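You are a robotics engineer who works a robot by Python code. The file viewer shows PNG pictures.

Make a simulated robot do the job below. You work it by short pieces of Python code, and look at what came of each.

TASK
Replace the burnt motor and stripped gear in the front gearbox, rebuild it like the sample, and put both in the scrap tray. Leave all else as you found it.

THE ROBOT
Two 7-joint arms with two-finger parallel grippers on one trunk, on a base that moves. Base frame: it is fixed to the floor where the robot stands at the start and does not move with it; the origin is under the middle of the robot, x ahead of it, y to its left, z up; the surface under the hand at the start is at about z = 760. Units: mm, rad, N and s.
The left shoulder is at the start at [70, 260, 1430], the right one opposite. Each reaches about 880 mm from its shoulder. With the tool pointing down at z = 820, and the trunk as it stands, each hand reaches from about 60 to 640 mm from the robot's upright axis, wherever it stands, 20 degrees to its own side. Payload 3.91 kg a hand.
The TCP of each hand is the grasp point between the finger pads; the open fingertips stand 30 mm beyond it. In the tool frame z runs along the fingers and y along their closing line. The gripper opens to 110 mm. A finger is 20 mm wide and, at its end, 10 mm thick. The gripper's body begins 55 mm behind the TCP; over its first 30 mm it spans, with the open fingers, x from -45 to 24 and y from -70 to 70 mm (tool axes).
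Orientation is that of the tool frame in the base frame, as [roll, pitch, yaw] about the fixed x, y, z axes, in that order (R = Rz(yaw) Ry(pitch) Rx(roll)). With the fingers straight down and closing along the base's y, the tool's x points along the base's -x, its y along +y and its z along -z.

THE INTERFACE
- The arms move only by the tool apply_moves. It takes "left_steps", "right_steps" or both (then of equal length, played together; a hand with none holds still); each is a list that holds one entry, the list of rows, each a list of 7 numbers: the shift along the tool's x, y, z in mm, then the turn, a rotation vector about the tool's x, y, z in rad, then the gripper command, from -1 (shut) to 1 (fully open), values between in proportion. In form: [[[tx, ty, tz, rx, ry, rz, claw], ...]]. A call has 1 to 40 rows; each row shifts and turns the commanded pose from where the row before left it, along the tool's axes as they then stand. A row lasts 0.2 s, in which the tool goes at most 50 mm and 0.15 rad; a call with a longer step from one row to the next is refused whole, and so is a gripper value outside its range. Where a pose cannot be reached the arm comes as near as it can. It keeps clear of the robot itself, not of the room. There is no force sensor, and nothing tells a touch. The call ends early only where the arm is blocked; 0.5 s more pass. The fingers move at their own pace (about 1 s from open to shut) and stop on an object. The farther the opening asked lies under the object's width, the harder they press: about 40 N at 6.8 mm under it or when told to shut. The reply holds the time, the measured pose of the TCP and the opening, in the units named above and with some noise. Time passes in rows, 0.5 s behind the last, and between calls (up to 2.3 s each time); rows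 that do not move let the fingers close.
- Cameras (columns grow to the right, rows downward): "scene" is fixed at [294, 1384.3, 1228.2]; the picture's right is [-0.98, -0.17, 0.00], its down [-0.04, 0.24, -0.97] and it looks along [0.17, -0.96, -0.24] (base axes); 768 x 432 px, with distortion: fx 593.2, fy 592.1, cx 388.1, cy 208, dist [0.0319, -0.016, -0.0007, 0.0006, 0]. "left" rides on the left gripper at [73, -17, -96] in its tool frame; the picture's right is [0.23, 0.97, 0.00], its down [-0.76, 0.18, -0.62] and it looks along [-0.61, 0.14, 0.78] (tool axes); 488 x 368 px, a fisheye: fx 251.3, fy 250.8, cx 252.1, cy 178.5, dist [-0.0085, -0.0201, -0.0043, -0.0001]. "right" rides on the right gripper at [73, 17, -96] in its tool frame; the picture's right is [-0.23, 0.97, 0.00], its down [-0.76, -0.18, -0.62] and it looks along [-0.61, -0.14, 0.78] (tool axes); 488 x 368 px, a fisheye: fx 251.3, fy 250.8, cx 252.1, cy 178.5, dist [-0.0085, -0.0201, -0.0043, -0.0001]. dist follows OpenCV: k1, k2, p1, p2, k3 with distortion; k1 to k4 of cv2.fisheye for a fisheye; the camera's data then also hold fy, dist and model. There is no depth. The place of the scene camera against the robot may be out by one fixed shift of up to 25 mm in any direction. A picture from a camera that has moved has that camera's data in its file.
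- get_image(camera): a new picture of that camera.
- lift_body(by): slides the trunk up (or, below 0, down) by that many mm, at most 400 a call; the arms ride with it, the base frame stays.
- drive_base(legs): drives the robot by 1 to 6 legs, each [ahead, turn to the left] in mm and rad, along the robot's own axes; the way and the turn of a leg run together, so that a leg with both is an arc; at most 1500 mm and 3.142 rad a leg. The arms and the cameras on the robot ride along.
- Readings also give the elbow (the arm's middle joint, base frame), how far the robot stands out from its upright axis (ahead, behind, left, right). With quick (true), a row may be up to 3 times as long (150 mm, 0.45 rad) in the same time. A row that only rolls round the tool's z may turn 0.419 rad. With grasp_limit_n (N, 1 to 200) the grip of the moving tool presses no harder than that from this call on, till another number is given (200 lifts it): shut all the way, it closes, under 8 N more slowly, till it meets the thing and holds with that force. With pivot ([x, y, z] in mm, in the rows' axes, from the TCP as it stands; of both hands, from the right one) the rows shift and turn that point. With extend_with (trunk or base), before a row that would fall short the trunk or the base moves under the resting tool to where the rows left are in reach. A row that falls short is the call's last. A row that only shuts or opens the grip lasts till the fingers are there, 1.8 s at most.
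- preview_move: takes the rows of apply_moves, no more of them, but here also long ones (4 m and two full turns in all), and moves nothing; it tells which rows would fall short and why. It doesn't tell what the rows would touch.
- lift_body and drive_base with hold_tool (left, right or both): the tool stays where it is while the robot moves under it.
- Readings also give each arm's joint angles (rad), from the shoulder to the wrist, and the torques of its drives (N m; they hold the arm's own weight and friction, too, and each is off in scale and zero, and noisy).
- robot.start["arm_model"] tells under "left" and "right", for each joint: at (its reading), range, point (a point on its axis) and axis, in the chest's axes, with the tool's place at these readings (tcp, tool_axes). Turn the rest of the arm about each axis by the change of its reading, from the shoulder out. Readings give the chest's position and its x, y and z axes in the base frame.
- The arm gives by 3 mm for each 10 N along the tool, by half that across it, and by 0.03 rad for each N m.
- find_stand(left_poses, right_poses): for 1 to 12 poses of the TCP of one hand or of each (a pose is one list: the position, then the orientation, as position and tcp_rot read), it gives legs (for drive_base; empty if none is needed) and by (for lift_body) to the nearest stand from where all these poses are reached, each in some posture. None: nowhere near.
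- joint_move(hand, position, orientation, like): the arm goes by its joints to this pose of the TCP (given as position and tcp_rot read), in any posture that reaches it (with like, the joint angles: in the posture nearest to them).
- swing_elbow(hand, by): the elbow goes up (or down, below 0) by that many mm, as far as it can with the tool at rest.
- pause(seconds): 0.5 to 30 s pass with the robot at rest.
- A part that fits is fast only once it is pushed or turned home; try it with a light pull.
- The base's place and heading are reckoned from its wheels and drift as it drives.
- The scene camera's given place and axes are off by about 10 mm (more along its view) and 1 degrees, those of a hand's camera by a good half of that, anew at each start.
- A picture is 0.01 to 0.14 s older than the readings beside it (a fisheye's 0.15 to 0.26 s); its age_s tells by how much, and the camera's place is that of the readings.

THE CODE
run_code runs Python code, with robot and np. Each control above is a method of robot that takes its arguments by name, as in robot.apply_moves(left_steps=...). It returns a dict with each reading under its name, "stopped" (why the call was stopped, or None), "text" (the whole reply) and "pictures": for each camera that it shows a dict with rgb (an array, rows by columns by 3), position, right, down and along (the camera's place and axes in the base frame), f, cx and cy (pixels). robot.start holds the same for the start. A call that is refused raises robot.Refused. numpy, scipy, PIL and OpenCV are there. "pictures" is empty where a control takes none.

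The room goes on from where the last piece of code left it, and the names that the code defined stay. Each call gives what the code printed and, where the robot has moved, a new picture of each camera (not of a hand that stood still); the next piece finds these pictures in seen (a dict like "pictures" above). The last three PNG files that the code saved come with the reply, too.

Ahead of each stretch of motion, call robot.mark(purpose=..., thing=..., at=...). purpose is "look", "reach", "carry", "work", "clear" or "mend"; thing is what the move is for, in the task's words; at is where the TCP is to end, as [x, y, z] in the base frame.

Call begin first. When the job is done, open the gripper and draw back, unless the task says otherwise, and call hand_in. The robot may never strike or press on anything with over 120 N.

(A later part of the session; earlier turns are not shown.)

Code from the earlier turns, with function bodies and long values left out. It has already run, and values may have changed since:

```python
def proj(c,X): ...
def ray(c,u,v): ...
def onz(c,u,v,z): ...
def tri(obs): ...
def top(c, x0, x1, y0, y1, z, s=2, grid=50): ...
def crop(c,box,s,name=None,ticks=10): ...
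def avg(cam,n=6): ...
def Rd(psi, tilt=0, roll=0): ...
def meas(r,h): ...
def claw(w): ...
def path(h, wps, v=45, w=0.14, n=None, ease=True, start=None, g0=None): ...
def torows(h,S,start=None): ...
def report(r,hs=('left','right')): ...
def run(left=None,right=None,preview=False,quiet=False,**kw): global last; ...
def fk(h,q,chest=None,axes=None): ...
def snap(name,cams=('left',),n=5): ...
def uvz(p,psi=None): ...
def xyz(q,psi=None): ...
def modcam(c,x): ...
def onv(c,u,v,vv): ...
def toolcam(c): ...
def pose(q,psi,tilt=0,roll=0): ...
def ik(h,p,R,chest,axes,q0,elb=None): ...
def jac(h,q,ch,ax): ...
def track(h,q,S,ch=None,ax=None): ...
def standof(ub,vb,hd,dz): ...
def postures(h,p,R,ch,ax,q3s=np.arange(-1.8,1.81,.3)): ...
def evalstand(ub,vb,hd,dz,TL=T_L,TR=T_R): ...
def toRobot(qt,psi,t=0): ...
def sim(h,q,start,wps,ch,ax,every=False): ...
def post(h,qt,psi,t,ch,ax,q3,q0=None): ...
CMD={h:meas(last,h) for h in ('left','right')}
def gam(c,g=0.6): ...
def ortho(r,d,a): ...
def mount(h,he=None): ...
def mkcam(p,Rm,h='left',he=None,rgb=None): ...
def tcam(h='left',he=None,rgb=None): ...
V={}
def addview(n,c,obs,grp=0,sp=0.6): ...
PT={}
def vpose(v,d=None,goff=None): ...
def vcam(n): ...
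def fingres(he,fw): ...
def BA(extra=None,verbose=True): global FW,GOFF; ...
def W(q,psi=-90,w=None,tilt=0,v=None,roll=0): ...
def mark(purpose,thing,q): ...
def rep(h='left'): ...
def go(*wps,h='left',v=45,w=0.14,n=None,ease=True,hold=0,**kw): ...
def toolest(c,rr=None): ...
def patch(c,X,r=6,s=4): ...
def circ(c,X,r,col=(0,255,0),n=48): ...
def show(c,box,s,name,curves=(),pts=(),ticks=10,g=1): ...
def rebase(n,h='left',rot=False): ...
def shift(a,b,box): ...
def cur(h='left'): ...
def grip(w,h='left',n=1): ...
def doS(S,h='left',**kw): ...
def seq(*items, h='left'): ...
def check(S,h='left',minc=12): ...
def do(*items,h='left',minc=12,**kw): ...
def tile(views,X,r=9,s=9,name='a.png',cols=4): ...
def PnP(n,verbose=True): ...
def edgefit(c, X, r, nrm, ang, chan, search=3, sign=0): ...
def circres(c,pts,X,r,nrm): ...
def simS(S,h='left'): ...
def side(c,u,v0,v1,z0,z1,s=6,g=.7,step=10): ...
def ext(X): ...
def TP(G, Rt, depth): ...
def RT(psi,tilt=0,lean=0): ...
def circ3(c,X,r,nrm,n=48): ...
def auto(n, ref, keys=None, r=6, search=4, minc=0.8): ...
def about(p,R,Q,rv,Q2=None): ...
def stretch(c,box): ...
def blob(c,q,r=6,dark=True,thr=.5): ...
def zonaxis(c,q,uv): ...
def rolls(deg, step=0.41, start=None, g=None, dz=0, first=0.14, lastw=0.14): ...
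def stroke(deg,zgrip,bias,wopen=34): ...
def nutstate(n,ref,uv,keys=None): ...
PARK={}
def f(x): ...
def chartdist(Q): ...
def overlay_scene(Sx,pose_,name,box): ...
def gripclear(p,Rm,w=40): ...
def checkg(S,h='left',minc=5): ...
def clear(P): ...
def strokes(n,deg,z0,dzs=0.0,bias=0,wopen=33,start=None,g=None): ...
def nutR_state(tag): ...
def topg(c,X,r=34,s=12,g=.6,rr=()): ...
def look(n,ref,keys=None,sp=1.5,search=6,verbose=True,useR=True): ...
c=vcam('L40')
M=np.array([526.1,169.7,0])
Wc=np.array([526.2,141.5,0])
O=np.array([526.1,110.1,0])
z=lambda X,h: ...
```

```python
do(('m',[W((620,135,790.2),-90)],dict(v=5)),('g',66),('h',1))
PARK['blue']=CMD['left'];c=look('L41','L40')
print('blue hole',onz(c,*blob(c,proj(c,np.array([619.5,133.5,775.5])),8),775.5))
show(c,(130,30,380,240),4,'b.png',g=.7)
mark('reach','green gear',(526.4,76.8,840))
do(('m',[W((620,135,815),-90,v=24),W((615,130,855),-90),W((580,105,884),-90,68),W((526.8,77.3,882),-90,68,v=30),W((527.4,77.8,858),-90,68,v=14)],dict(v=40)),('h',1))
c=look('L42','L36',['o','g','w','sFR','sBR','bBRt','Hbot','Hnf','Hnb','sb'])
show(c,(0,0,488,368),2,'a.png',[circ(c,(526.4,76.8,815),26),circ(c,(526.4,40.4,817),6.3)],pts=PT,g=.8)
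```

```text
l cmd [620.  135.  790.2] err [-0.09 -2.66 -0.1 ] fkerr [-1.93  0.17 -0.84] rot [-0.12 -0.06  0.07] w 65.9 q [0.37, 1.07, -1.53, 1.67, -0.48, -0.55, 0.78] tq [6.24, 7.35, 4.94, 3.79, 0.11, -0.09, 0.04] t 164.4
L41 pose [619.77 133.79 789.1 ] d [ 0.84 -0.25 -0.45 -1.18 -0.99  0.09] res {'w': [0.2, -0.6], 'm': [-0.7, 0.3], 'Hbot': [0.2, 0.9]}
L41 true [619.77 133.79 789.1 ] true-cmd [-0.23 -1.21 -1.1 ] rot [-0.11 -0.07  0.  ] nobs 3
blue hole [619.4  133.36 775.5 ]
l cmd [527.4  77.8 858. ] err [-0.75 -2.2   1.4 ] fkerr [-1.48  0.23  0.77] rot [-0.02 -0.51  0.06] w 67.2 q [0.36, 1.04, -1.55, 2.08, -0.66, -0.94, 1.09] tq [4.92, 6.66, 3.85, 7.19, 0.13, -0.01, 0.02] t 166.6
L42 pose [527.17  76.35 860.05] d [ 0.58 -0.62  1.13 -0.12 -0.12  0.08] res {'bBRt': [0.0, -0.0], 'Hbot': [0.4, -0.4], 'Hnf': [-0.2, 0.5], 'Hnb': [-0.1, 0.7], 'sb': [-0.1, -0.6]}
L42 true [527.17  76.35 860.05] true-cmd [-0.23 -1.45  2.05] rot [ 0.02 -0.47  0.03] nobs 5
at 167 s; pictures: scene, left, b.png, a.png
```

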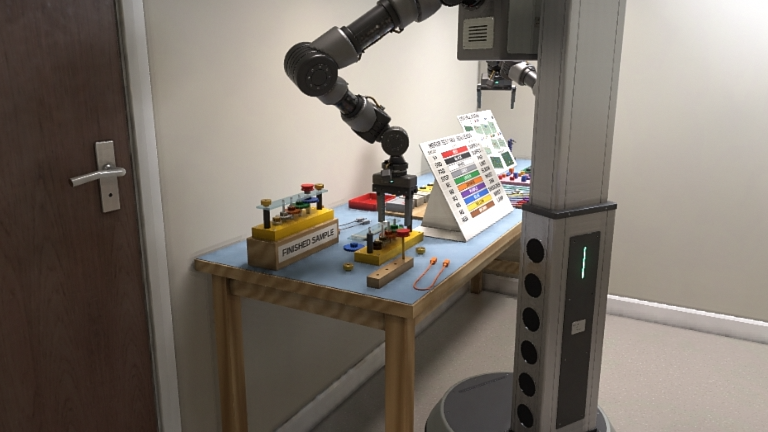

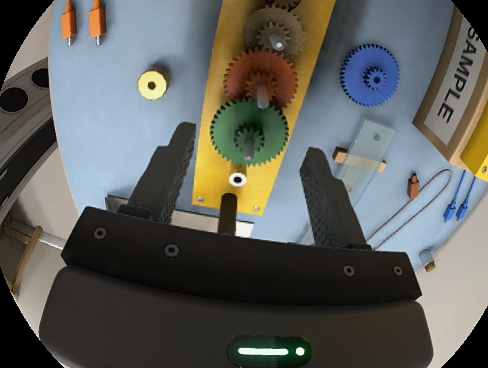

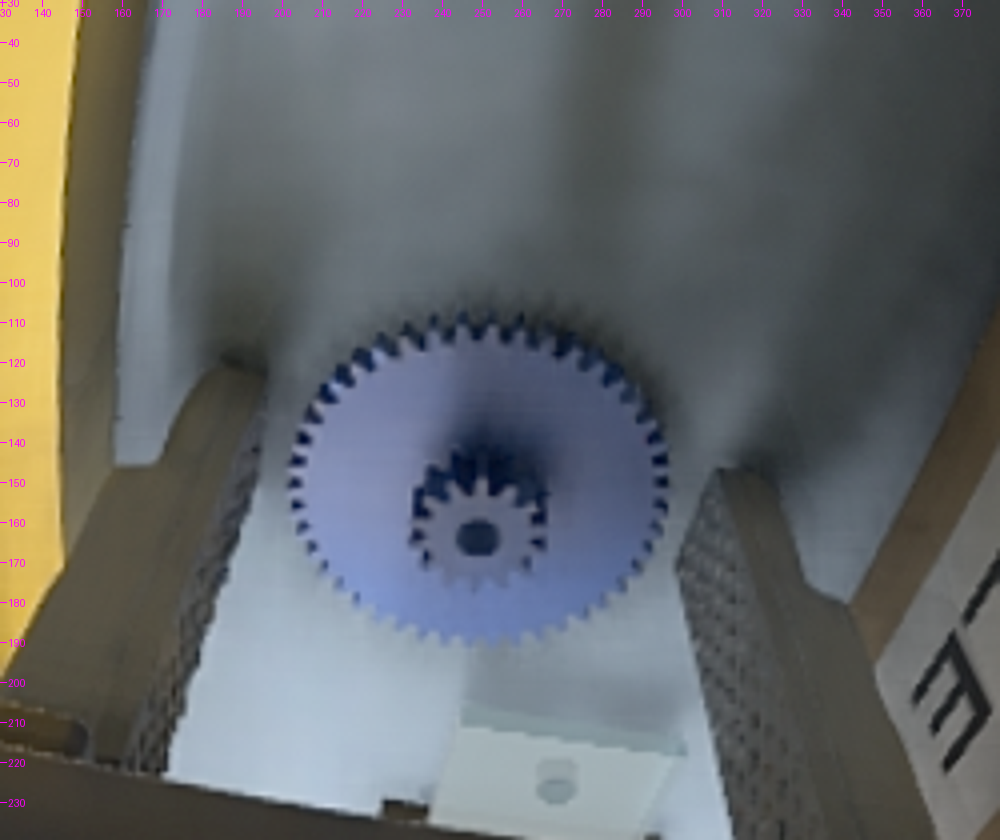

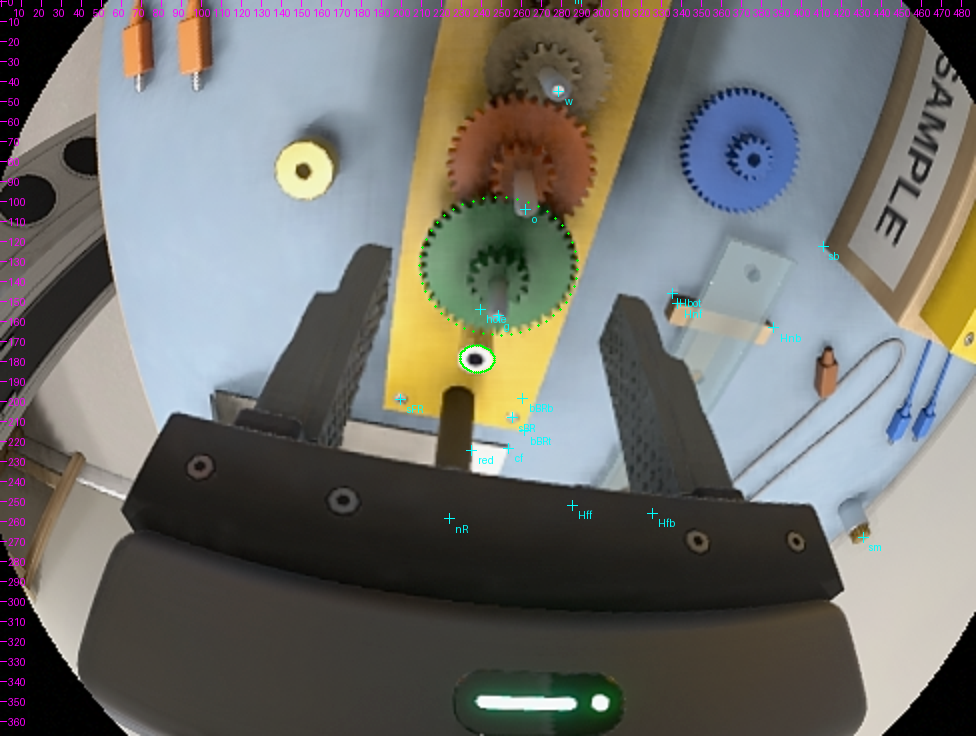

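```python
c=vcam('L42')
show(c,(185,140,285,225),10,'a.png',[circ(c,(526.4,40.4,817),6.3),circ(c,(526.4,40.4,784),6.3)],pts={k:PT[k] for k in ['g','sFR','sBR','bBRt']},g=.8,ticks=5)
show(c,(235,20,315,120),9,'b.png',pts={k:PT[k] for k in 'wo'},g=.8,ticks=5)
for n,q in [('L36',(161,39)),('L37',(152.5,44)),('L39',(165,40)),('L42',(151,85.5)),('L31',(151,109)),('L33',(160,98))]:
    V[n]['obs']['pn']=blob(V[n]['c'],q,7)
print(tri([(vcam(n),*V[n]['obs']['pn']) for n in ['L36','L37','L39','L42','L31','L33']]+[(vcam('L40'),34.2,172.6)]))
```

```text
(array([444.4 ,  84.34, 772.83]), [0.41, 0.28, 0.55, 0.19, 0.23, 0.3, 0.22])
at 167 s; pictures: a.png, b.png
```

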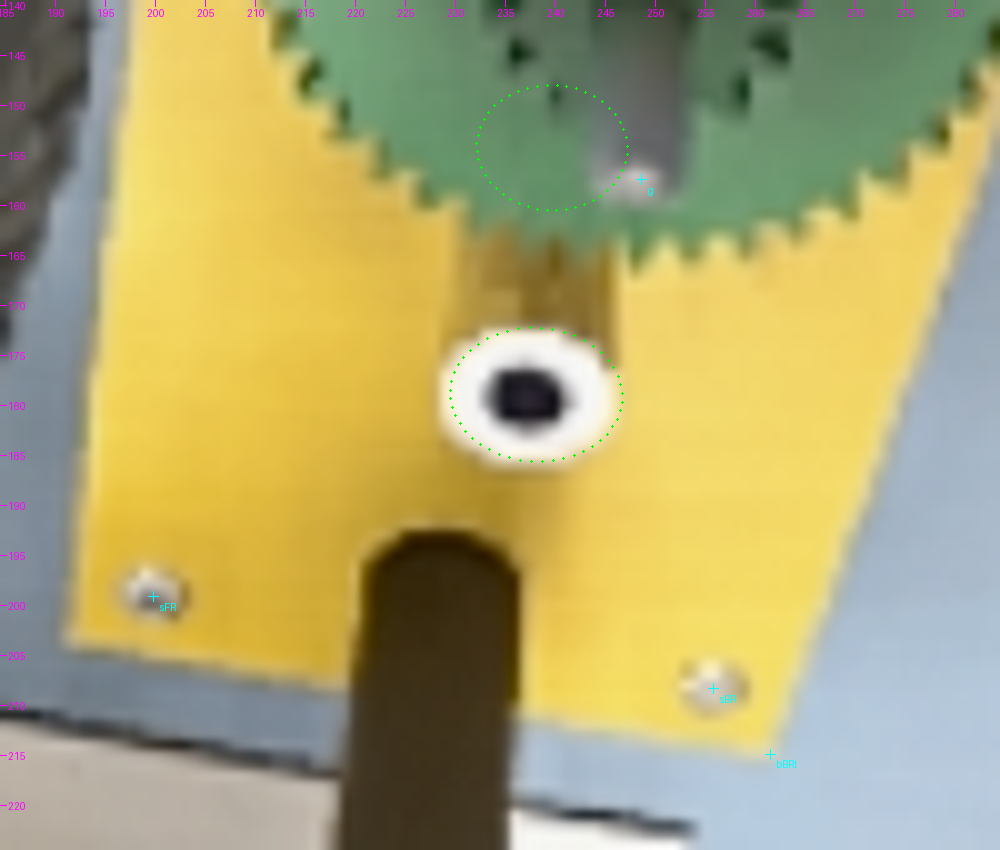

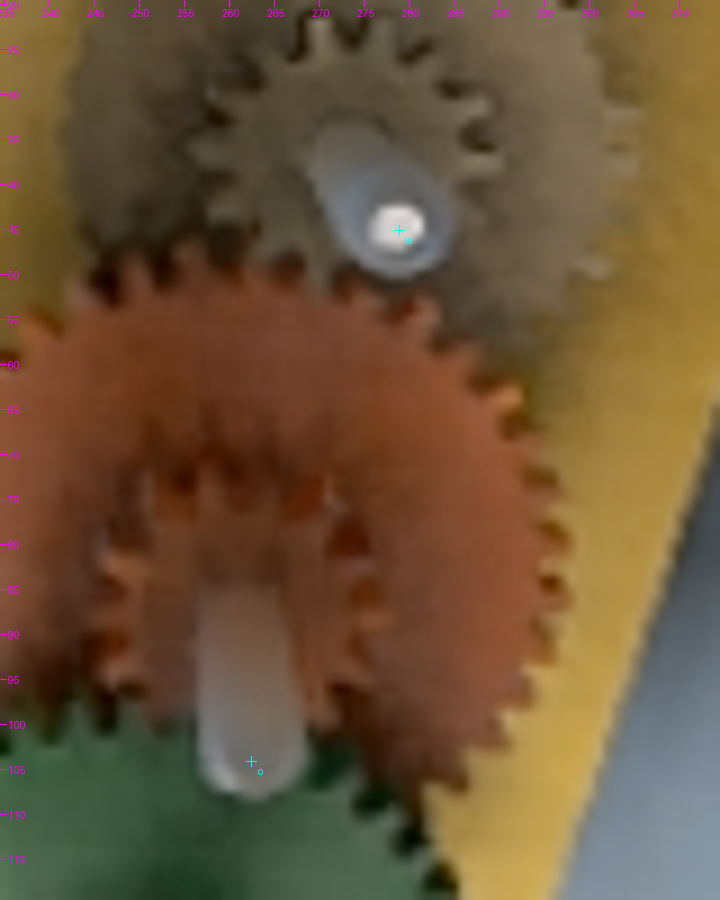

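```python
PT['pn']=np.array([444.4,84.34,772.83])
V['L42']['obs'].update({'w':(278.6,44.7),'sFR':(199.9,198.7),'sBR':(255.7,208.0),'bBRt':(261.8,215.1)})
PnP('L42');c=vcam('L42')
V['L42']['obs']['spc']=blob(c,(237,179.3),5);PT['spc']=onz(c,*V['L42']['obs']['spc'],817)
V['L42']['obs']['pb']=blob(c,(376.5,79.5),4);PT['pb']=onz(c,*V['L42']['obs']['pb'],775.5);print(PT['spc'],PT['pb'])
do(('m',[W((527.6,78.2,840),-90,64)],dict(v=8)),('h',1))
c=look('L43','L42')
show(c,(130,30,380,240),4,'a.png',[circ(c,(526.4,76.8,815),26)],pts=PT,g=.7)
```

```text
L42 pose [527.29  76.21 860.11] d [ 0.7  -0.75  1.19 -0.15  0.34 -0.02] res {'bBRt': [-0.3, -0.3], 'Hbot': [0.4, -0.6], 'Hnf': [-0.2, 0.3], 'Hnb': [-0.1, 0.6], 'sb': [-0.1, -0.8], 'pn': [0.1, -0.0], 'w': [0.1, 0.1], 'sFR': [-0.1, 0.3], 'sBR': [0.1, 0.2]}
[525.85  39.82 817.  ] [618.83 132.49 775.5 ]
l cmd [527.6  78.2 840. ] err [-0.05 -0.84  1.5 ] fkerr [-1.48  0.35  0.28] rot [-0.27 -0.17  0.18] w 64.0 q [0.33, 1.03, -1.55, 2.02, -0.58, -0.91, 1.01] tq [3.95, 6.02, 3.69, 6.82, 0.18, -0.04, 0.04] t 167.6
L43 pose [526.28  77.66 841.29] d [-0.46 -0.14  0.78  0.43 -0.09  0.06] res {'bBRt': [-0.3, -0.4], 'Hbot': [0.5, -0.9], 'Hnf': [-0.1, 0.6], 'Hnb': [-0.2, 0.6], 'sb': [0.1, -0.9], 'pn': [0.2, -0.1], 'w': [-0.0, 0.2], 'sFR': [-0.1, 0.2], 'sBR': [0.2, 0.2], 'spc': [-0.1, 0.0], 'pb': [0.0, -0.0]}
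L43 true [526.28  77.66 841.29] true-cmd [-1.32 -0.54  1.29] rot [-0.13 -0.02  0.05] nobs 11
at 168 s; pictures: scene, left, a.png
```

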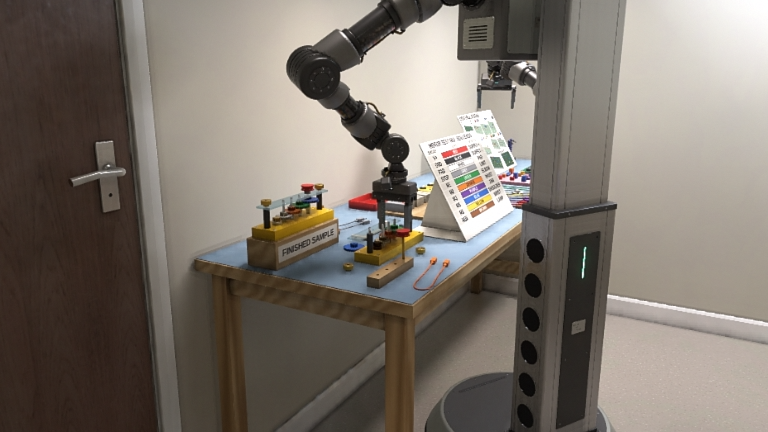

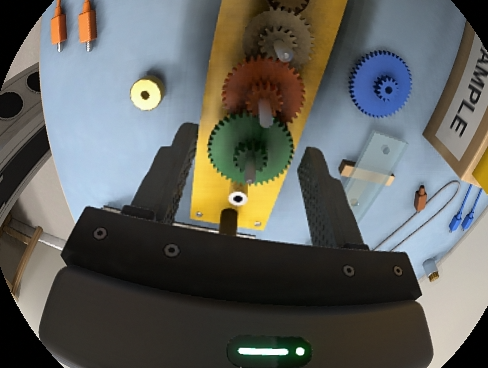

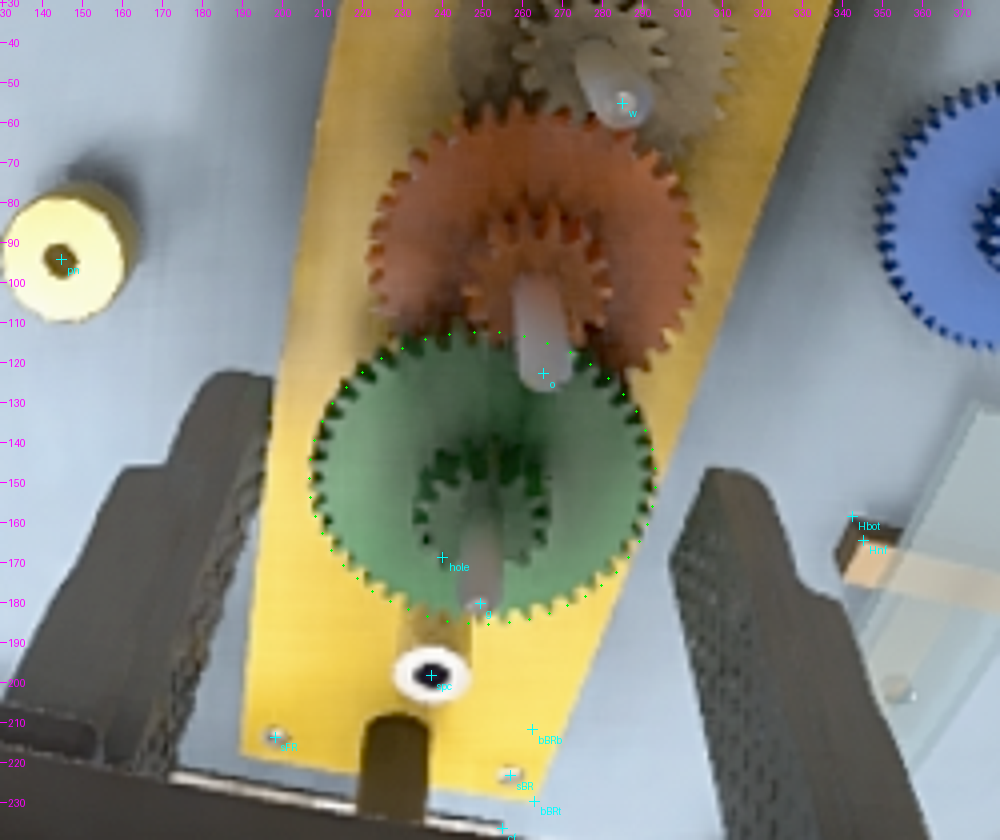

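```python
do(('m',[W((527.4,77.3,838.5),-90,60)],dict(v=8)),('g',0),('h',1))
c=look('L44','L43',verbose=False)
mark('carry','green gear',(620,197,790))
do(('m',[W((527.1,76.6,844),-90,v=3),W((527.0,76.2,880),-90,v=7)]),('h',1))
c=look('L45','L42',['w','pn','pb','Hbot','Hnf','Hnb','sb'],verbose=False)
s,=snap('S45',('scene',))
show(c,(130,30,380,240),4,'a.png',pts=PT,g=.7)
crop(s,(360,190,430,260),12,'b.png',5)
```

```text
l cmd [527.4  77.3 838.5] err [ 0.03 -2.5   0.  ] fkerr [-3.04  0.27 -0.44] rot [-0.21  0.06  0.1 ] w 47.7 q [0.33, 1.02, -1.55, 2.01, -0.58, -0.9, 1.01] tq [5.22, 6.2, 3.4, 6.83, 0.12, -0.03, 0.05] t 169.3
L44 true [526.24  76.12 838.28] true-cmd [-1.16 -1.18 -0.22] rot [-0.2   0.07  0.03] nobs 10
l cmd [527.   76.2 880. ] err [-0.51 -0.76 -0.2 ] fkerr [-1.74  2.91 -0.03] rot [-0.16 -0.11  0.08] w 47.7 q [0.38, 1.07, -1.53, 2.15, -0.76, -0.95, 1.18] tq [5.95, 5.84, 3.47, 7.3, 0.04, -0.14, 0.11] t 171.3
L45 true [526.42  77.23 878.64] true-cmd [-0.58  1.03 -1.36] rot [-0.17 -0.06  0.04] nobs 7
at 171 s; pictures: scene, left, a.png, b.png
```

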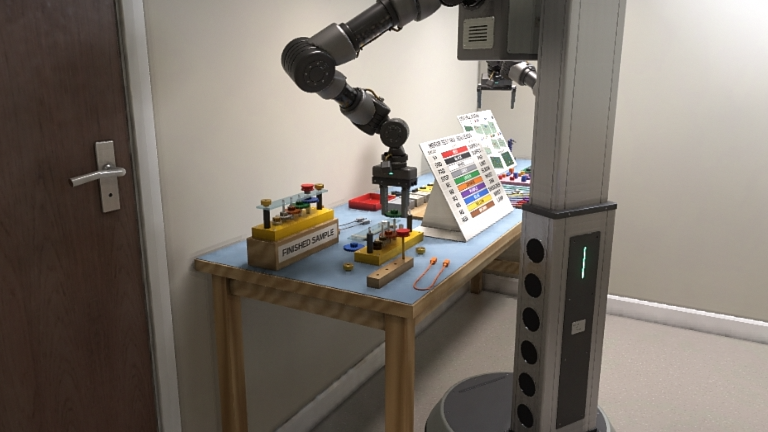

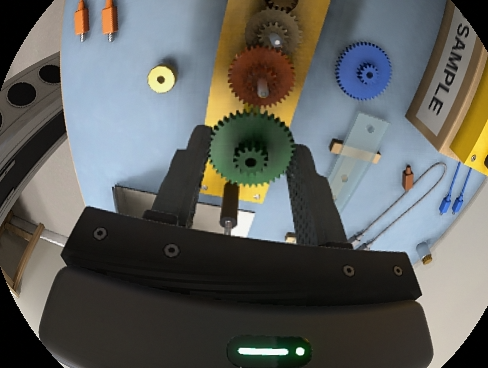

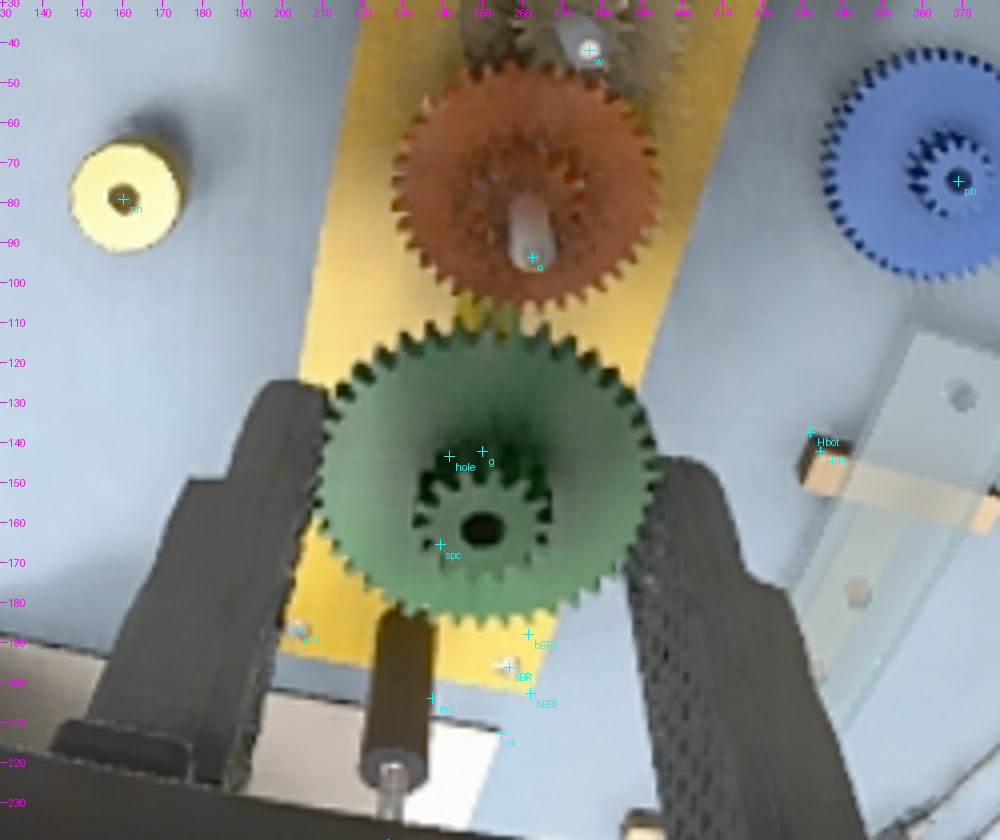

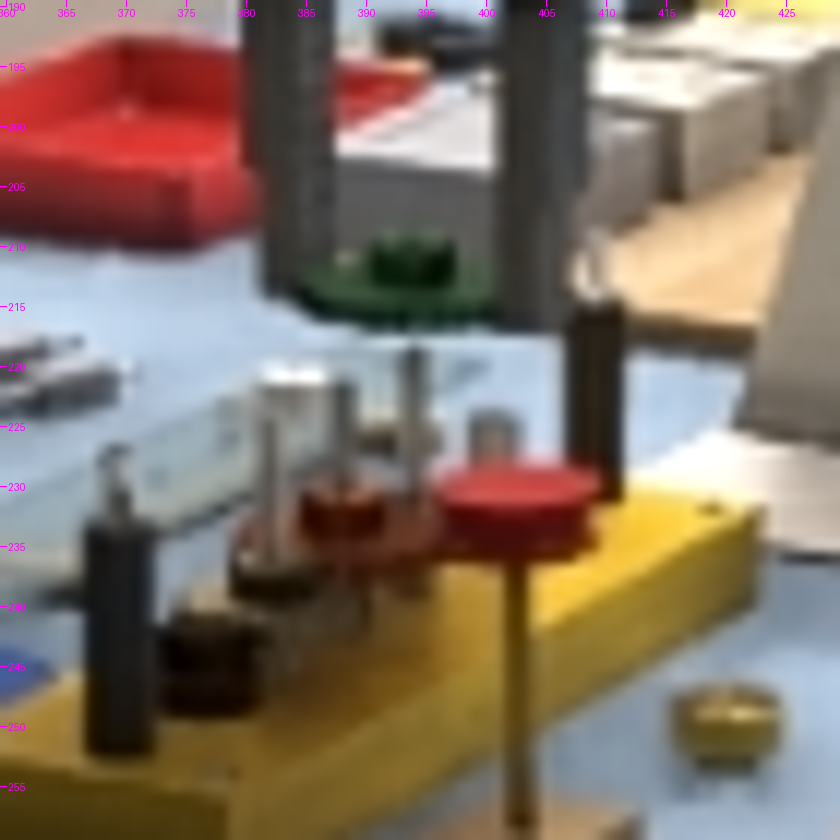

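```python
do(('m',[W((590,120,882),-90),W((620,197,842),-90),W((620,197,805),-90,v=22),W((620,197,790.4),-90,v=6)],dict(v=40)),('h',1),('g',61),('h',1))
PARK['green']=CMD['left'];c,=snap('L46');addview('L46',c,{},sp=1.5)
show(vcam('L46'),(0,0,488,368),2,'b.png',pts=PT)
mark('reach','orange gear',(526.1,110.1,831))
do(('m',[W((620,197,815),-90,v=24),W((615,188,855),-90),W((580,145,884),-90,62),W((526.6,110.8,882),-90,62,v=30),W((527.2,111.2,848),-90,62,v=14),W((527.3,111.2,831),-90,60,v=8)],dict(v=42)),('h',1))
c=look('L47','L43')
show(c,(0,0,488,368),2,'a.png',[circ(c,(526.1,110.1,807),23.7)],pts=PT,g=.8)
```

```text
l cmd [620.  197.  790.4] err [1.73 0.68 0.7 ] fkerr [-0.28  3.39  0.26] rot [-0.13 -0.1   0.14] w 60.5 q [0.29, 1.16, -1.54, 1.62, -0.35, -0.44, 0.68] tq [4.43, 9.0, 3.58, 3.15, 0.06, -0.1, 0.07] t 174.1
l cmd [527.3 111.2 831. ] err [ 1.19 -2.58  0.  ] fkerr [-2.59  0.81 -0.88] rot [-0.02 -0.12  0.1 ] w 60.5 q [0.26, 1.08, -1.56, 1.98, -0.42, -0.85, 0.86] tq [2.94, 6.74, 2.41, 5.72, 0.18, -0.06, -0.01] t 176.9
L47 pose [526.55 110.69 831.08] d [ 0.61  0.1   0.9   0.14 -0.38 -0.28] res {'Hnb': [-0.6, 0.6], 'sb': [0.6, -1.7], 'pn': [0.1, -0.2], 'pb': [-0.0, 0.4]}
L47 true [526.55 110.69 831.08] true-cmd [-0.75 -0.51  0.08] rot [-0.01 -0.08  0.05] nobs 4
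at 177 s; pictures: scene, left, b.png, a.png
```

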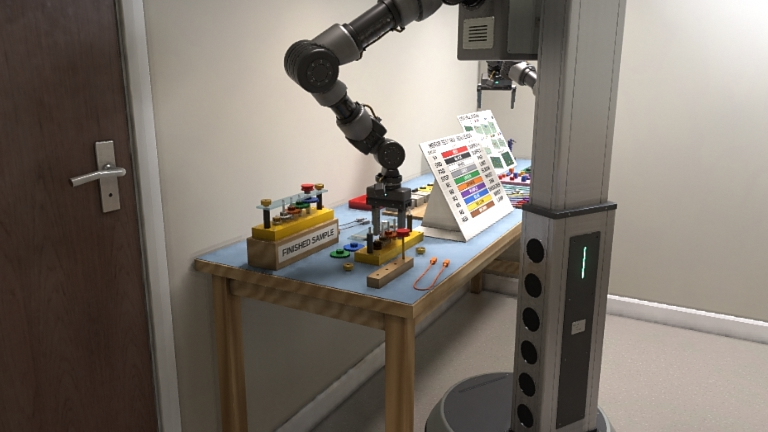

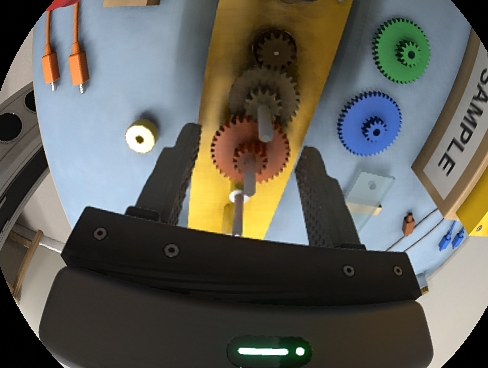

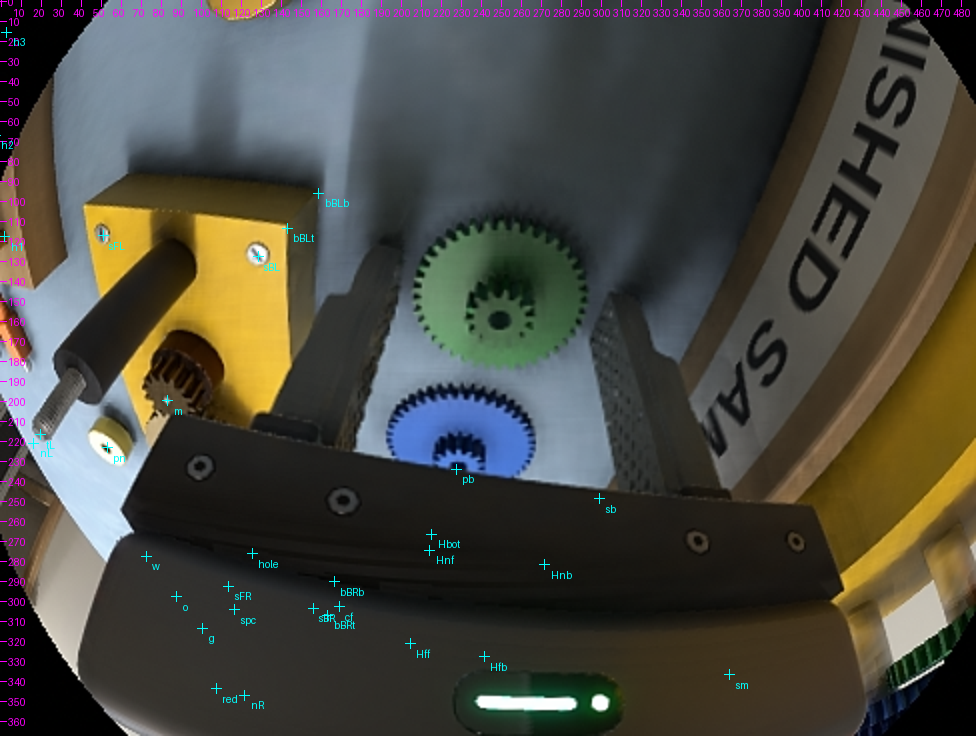

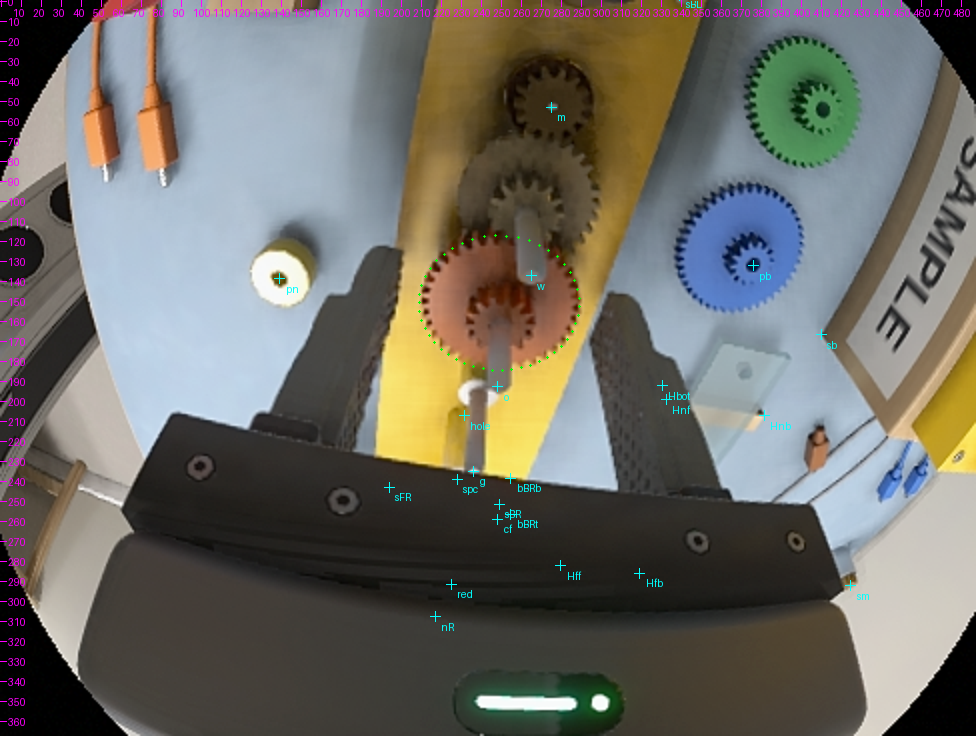

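```python
c=vcam('L47');V['L47']['obs']['m']=blob(c,proj(c,PT['m']),3,False)
V['L47']['obs']['pg']=blob(c,(411,54.3),5);PT['pg']=onz(c,*V['L47']['obs']['pg'],775.5);print(PT['pg'],V['L47']['obs'])
do(('g',0),('h',1))
c=look('L48','L47',verbose=False)
mark('carry','orange gear',(620,255,790))
do(('m',[W((526.9,110.0,836),-90,v=3),W((526.7,109.4,880),-90,v=7)]),('h',1))
c=look('L49','L47',verbose=True)
s,=snap('S49',('scene',))
show(c,(130,30,380,240),4,'a.png',pts=PT,g=.7)
crop(s,(360,190,430,260),12,'b.png',5)
```

```text
[619.47 199.15 775.5 ] {'Hnb': (382.21439164707766, 206.81041339302317), 'sb': (409.6237845833049, 168.4710749935515), 'pn': (139.20247336410807, 139.03210920426704), 'pb': (376.1434151620896, 131.9958807693561), 'm': (275.96710561061917, 52.94649050226221), 'pg': (410.9993750650974, 54.446620143735025)}
l cmd [527.3 111.2 831. ] err [ 1.29 -2.55 -0.2 ] fkerr [-1.54  0.56 -0.97] rot [-0.04 -0.23  0.16] w 42.8 q [0.26, 1.08, -1.56, 1.98, -0.42, -0.85, 0.86] tq [4.12, 7.24, 3.0, 6.19, 0.1, -0.01, 0.12] t 177.8
L48 true [525.66 109.91 829.94] true-cmd [-1.64 -1.29 -1.06] rot [ 0.   -0.15  0.1 ] nobs 6
l cmd [526.7 109.4 880. ] err [ 1.07 -0.17 -0.6 ] fkerr [-0.9   0.39 -0.72] rot [-0.15 -0.24  0.26] w 42.8 q [0.31, 1.16, -1.53, 2.15, -0.58, -0.91, 1.0] tq [4.09, 7.32, 3.28, 7.11, -0.01, -0.07, 0.08] t 180.1
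L49 pose [526.29 108.97 877.4 ] d [-0.4  -0.43 -1.83  0.2  -0.34 -0.21] res {'Hnb': [-0.3, 0.7], 'sb': [0.3, -1.6], 'pn': [0.2, -0.4], 'pb': [-0.0, 0.2], 'm': [-0.2, 0.2], 'pg': [0.0, 0.1]}
L49 true [526.29 108.97 877.4 ] true-cmd [-0.41 -0.43 -2.6 ] rot [-0.04 -0.15  0.12] nobs 6
at 180 s; pictures: scene, left, a.png, b.png
```

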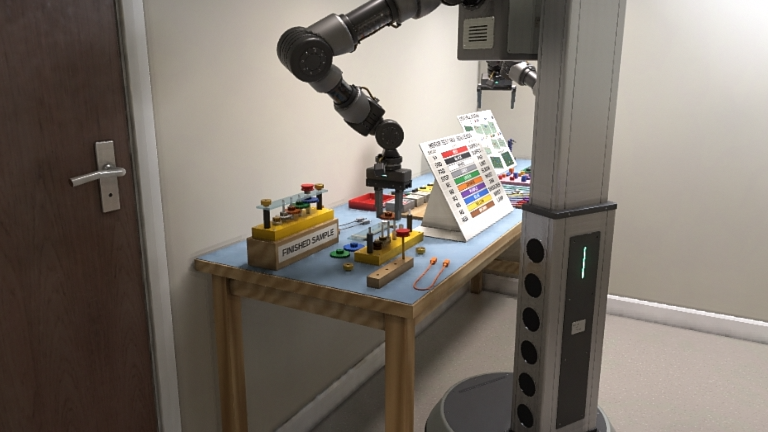

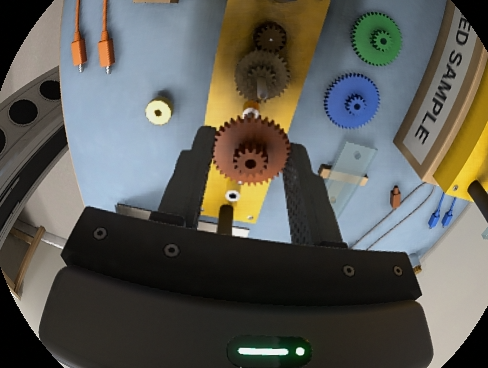

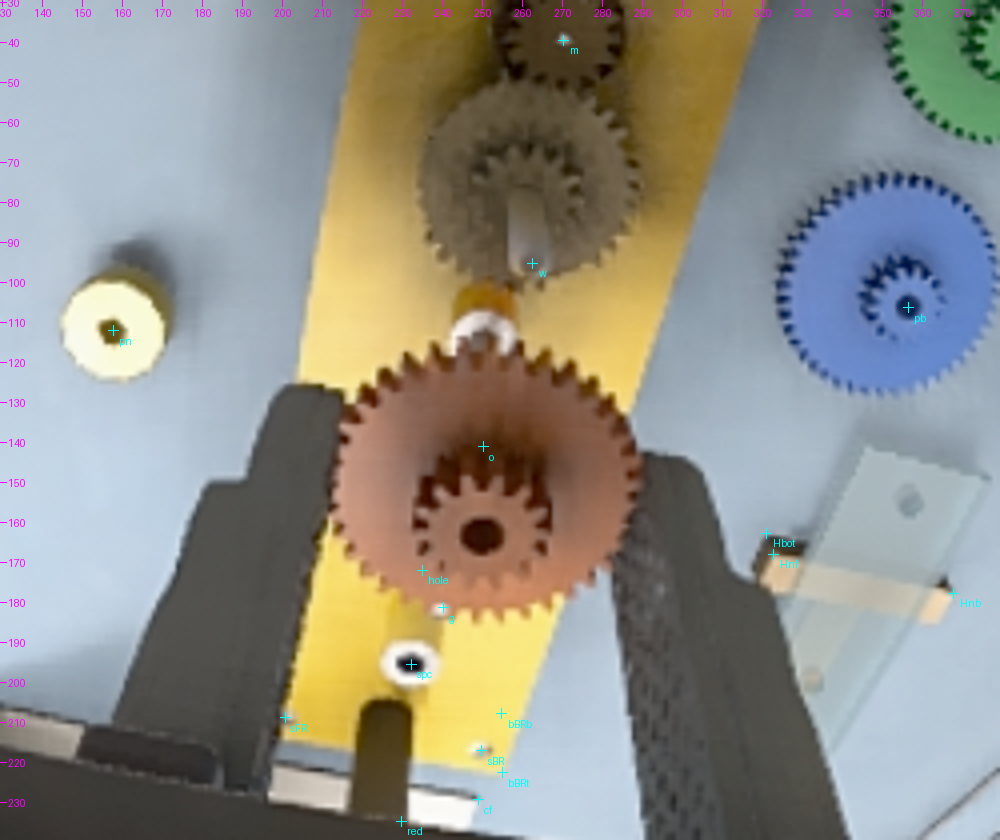

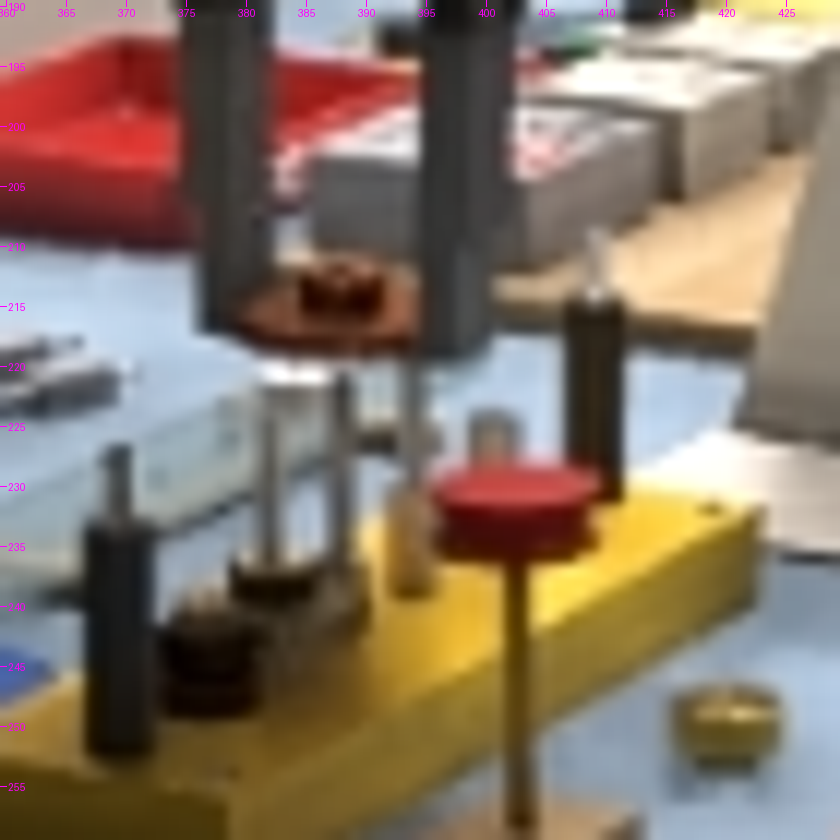

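```python
do(('m',[W((592,150,884),-90),W((620,254,842),-90),W((620,255,805),-90,v=22),W((620,255,790.3),-90,v=6)],dict(v=42)),('h',1),('g',56),('h',1))
PARK['orange']=CMD['left'];c,=snap('L50');addview('L50',c,{},sp=1.5)
show(vcam('L50'),(0,0,488,368),2,'b.png',pts=PT)
mark('reach','stripped gear',(526.2,141.5,831))
do(('m',[W((620,255,815),-90,v=24),W((615,240,858),-90),W((580,175,886),-90,45),W((526.7,142.2,882),-90,36,v=30),W((527.2,142.4,848),-90,34,v=14),W((527.3,142.4,831.5),-90,34,v=8)],dict(v=44)),('h',1))
c=look('L51','L47')
show(c,(0,0,488,368),2,'a.png',[circ(c,(526.2,141.5,809),10)],pts=PT,g=.8)
```

```text
l cmd [620.  255.  790.3] err [ 0.23 -1.32 -0.8 ] fkerr [-1.17  0.49 -1.  ] rot [-0.06 -0.19  0.21] w 55.8 q [0.24, 1.22, -1.58, 1.55, -0.24, -0.32, 0.62] tq [2.81, 9.77, 2.54, 2.03, -0.03, 0.05, 0.09] t 183.0
l cmd [527.3 142.4 831.5] err [ 0.1  -0.43 -0.3 ] fkerr [-1.44  1.81 -0.59] rot [-0.05  0.09  0.27] w 34.3 q [0.23, 1.15, -1.58, 1.96, -0.31, -0.78, 0.78] tq [1.8, 8.03, 2.32, 5.65, 0.2, 0.02, 0.02] t 185.7
L51 pose [526.86 141.97 832.86] d [ 0.02 -1.05  1.73  0.47 -1.22 -0.48] res {'Hnb': [-0.7, 0.8], 'sb': [1.2, -2.6], 'pn': [0.2, -0.6], 'pb': [0.0, 0.4], 'm': [-0.2, 0.1], 'pg': [0.1, 0.2]}
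L51 true [526.86 141.97 832.86] true-cmd [-0.44 -0.43  1.36] rot [-0.04  0.15  0.06] nobs 6
at 186 s; pictures: scene, left, b.png, a.png
```

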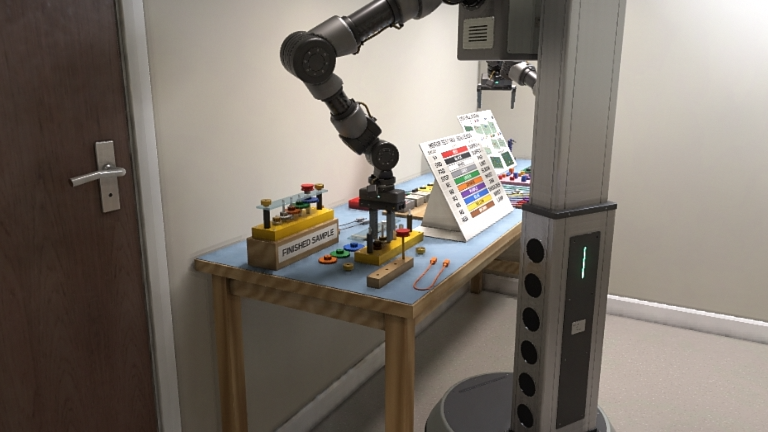

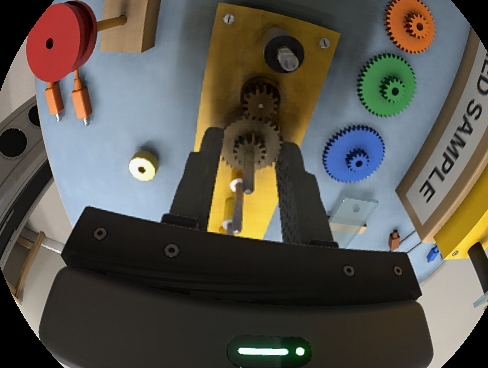

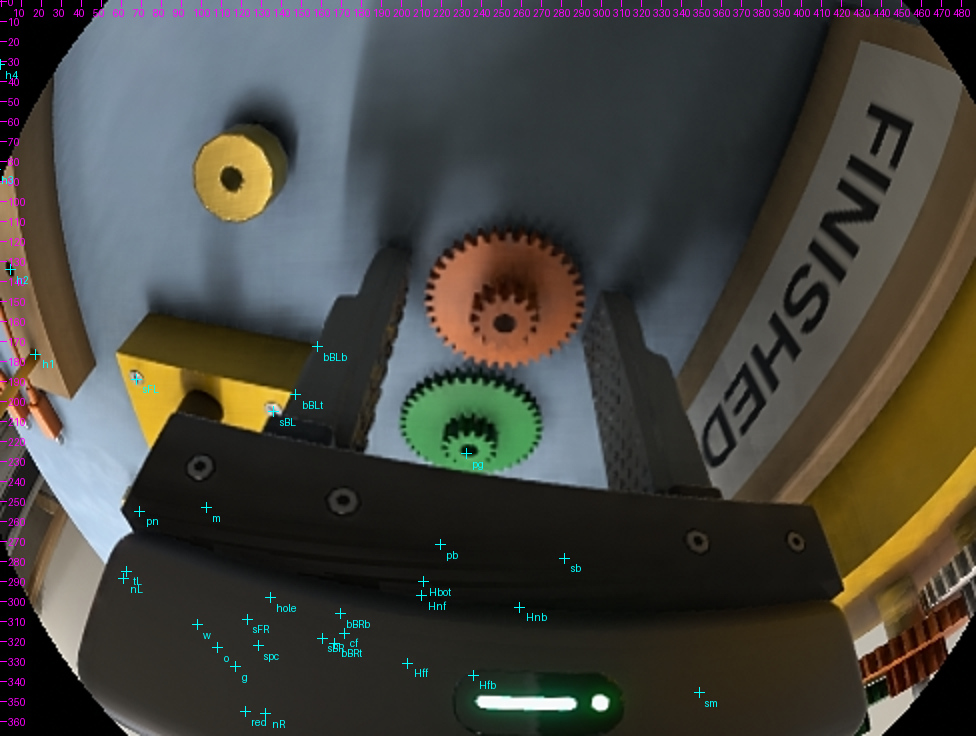

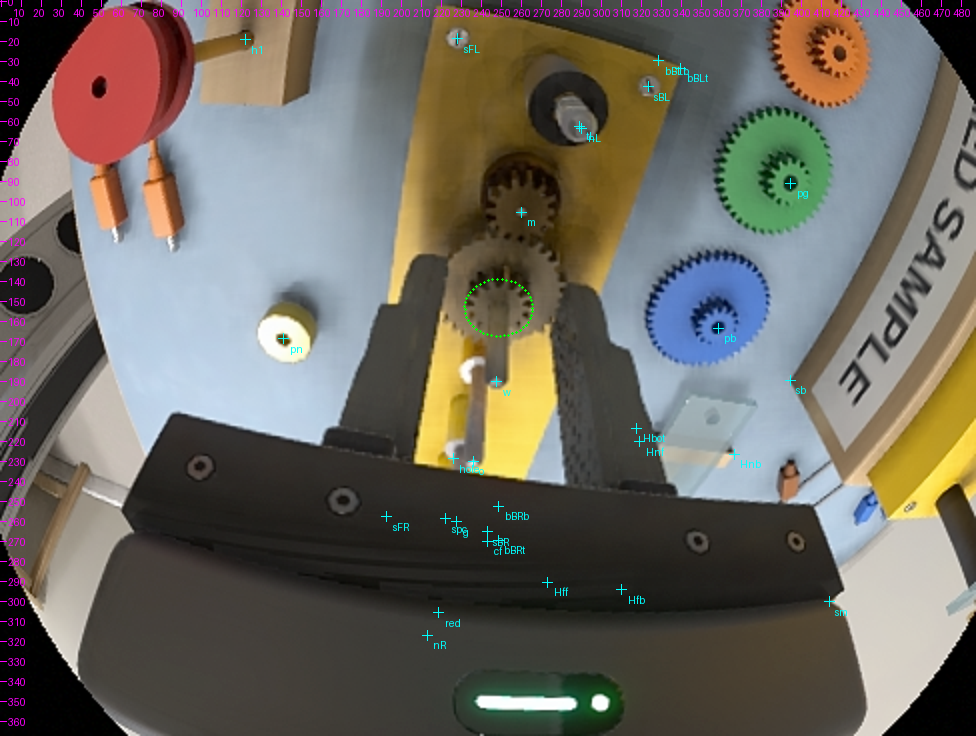

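```python
c=vcam('L51');o=V['L51']['obs']
for k in ['sb','Hnb']: o.pop(k)
o['sFL']=blob(c,proj(c,PT['sFL']),7,False);o['sBL']=blob(c,proj(c,PT['sBL']),7,False)
o['sFL']=(228.3,18.6,.6);o['sBL']=(323.5,42.8,.6)
PnP('L51');c=vcam('L51');o['po']=blob(c,(419.3,26.5),6);PT['po']=onz(c,*o['po'],775.5);print(PT['po'])
do(('m',[W((527.1,142.2,830.6),-90,30)],dict(v=8)),('g',0),('h',1))
c=look('L52','L51',verbose=False)
mark('carry','stripped gear',(805,-295,800))
do(('m',[W((526.8,141.4,836),-90,v=3),W((526.7,141.0,886),-90,v=8)]),('h',1))
c=look('L53','L51',verbose=True)
s,=snap('S53',('scene',))
show(c,(130,30,380,240),4,'a.png',pts=PT,g=.7)
crop(s,(340,180,430,260),10,'b.png',5)
```

```text
L51 pose [526.89 141.91 832.78] d [ 0.06 -1.11  1.65  0.43 -1.18 -0.8 ] res {'pn': [0.1, -0.5], 'pb': [0.1, 0.4], 'm': [-0.3, 0.1], 'pg': [0.1, 0.1], 'sFL': [-0.0, 0.1], 'sBL': [0.2, -0.1]}
[619.46 253.99 775.5 ]
l cmd [527.1 142.2 830.6] err [ 0.2  -0.58  0.3 ] fkerr [-2.33  1.47 -0.34] rot [-0.15  0.12  0.23] w 15.3 q [0.23, 1.15, -1.58, 1.96, -0.31, -0.78, 0.77] tq [3.59, 6.92, 2.57, 5.52, 0.15, -0.04, 0.13] t 187.3
L52 true [525.93 142.24 830.3 ] true-cmd [-1.17  0.04 -0.3 ] rot [-0.07  0.08  0.06] nobs 7
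l cmd [526.7 141.  886. ] err [ 0.32 -1.46  0.2 ] fkerr [-0.7  -0.58  0.21] rot [-0.28  0.05  0.21] w 15.3 q [0.27, 1.25, -1.56, 2.15, -0.44, -0.86, 0.88] tq [3.5, 7.71, 2.85, 6.7, 0.04, -0.12, 0.07] t 189.7
L53 pose [526.8  139.4  884.21] d [-0.09 -0.37 -2.04  0.16 -0.24 -0.5 ] res {'pn': [0.0, -0.4], 'pb': [0.0, 0.1], 'm': [-0.1, 0.1], 'pg': [-0.0, -0.0], 'sFL': [0.0, 0.2], 'sBL': [0.4, 0.2], 'po': [-0.1, -0.0]}
L53 true [526.8  139.4  884.21] true-cmd [ 0.1  -1.6  -1.79] rot [-0.19  0.1   0.06] nobs 7
at 190 s; pictures: scene, left, a.png, b.png
```

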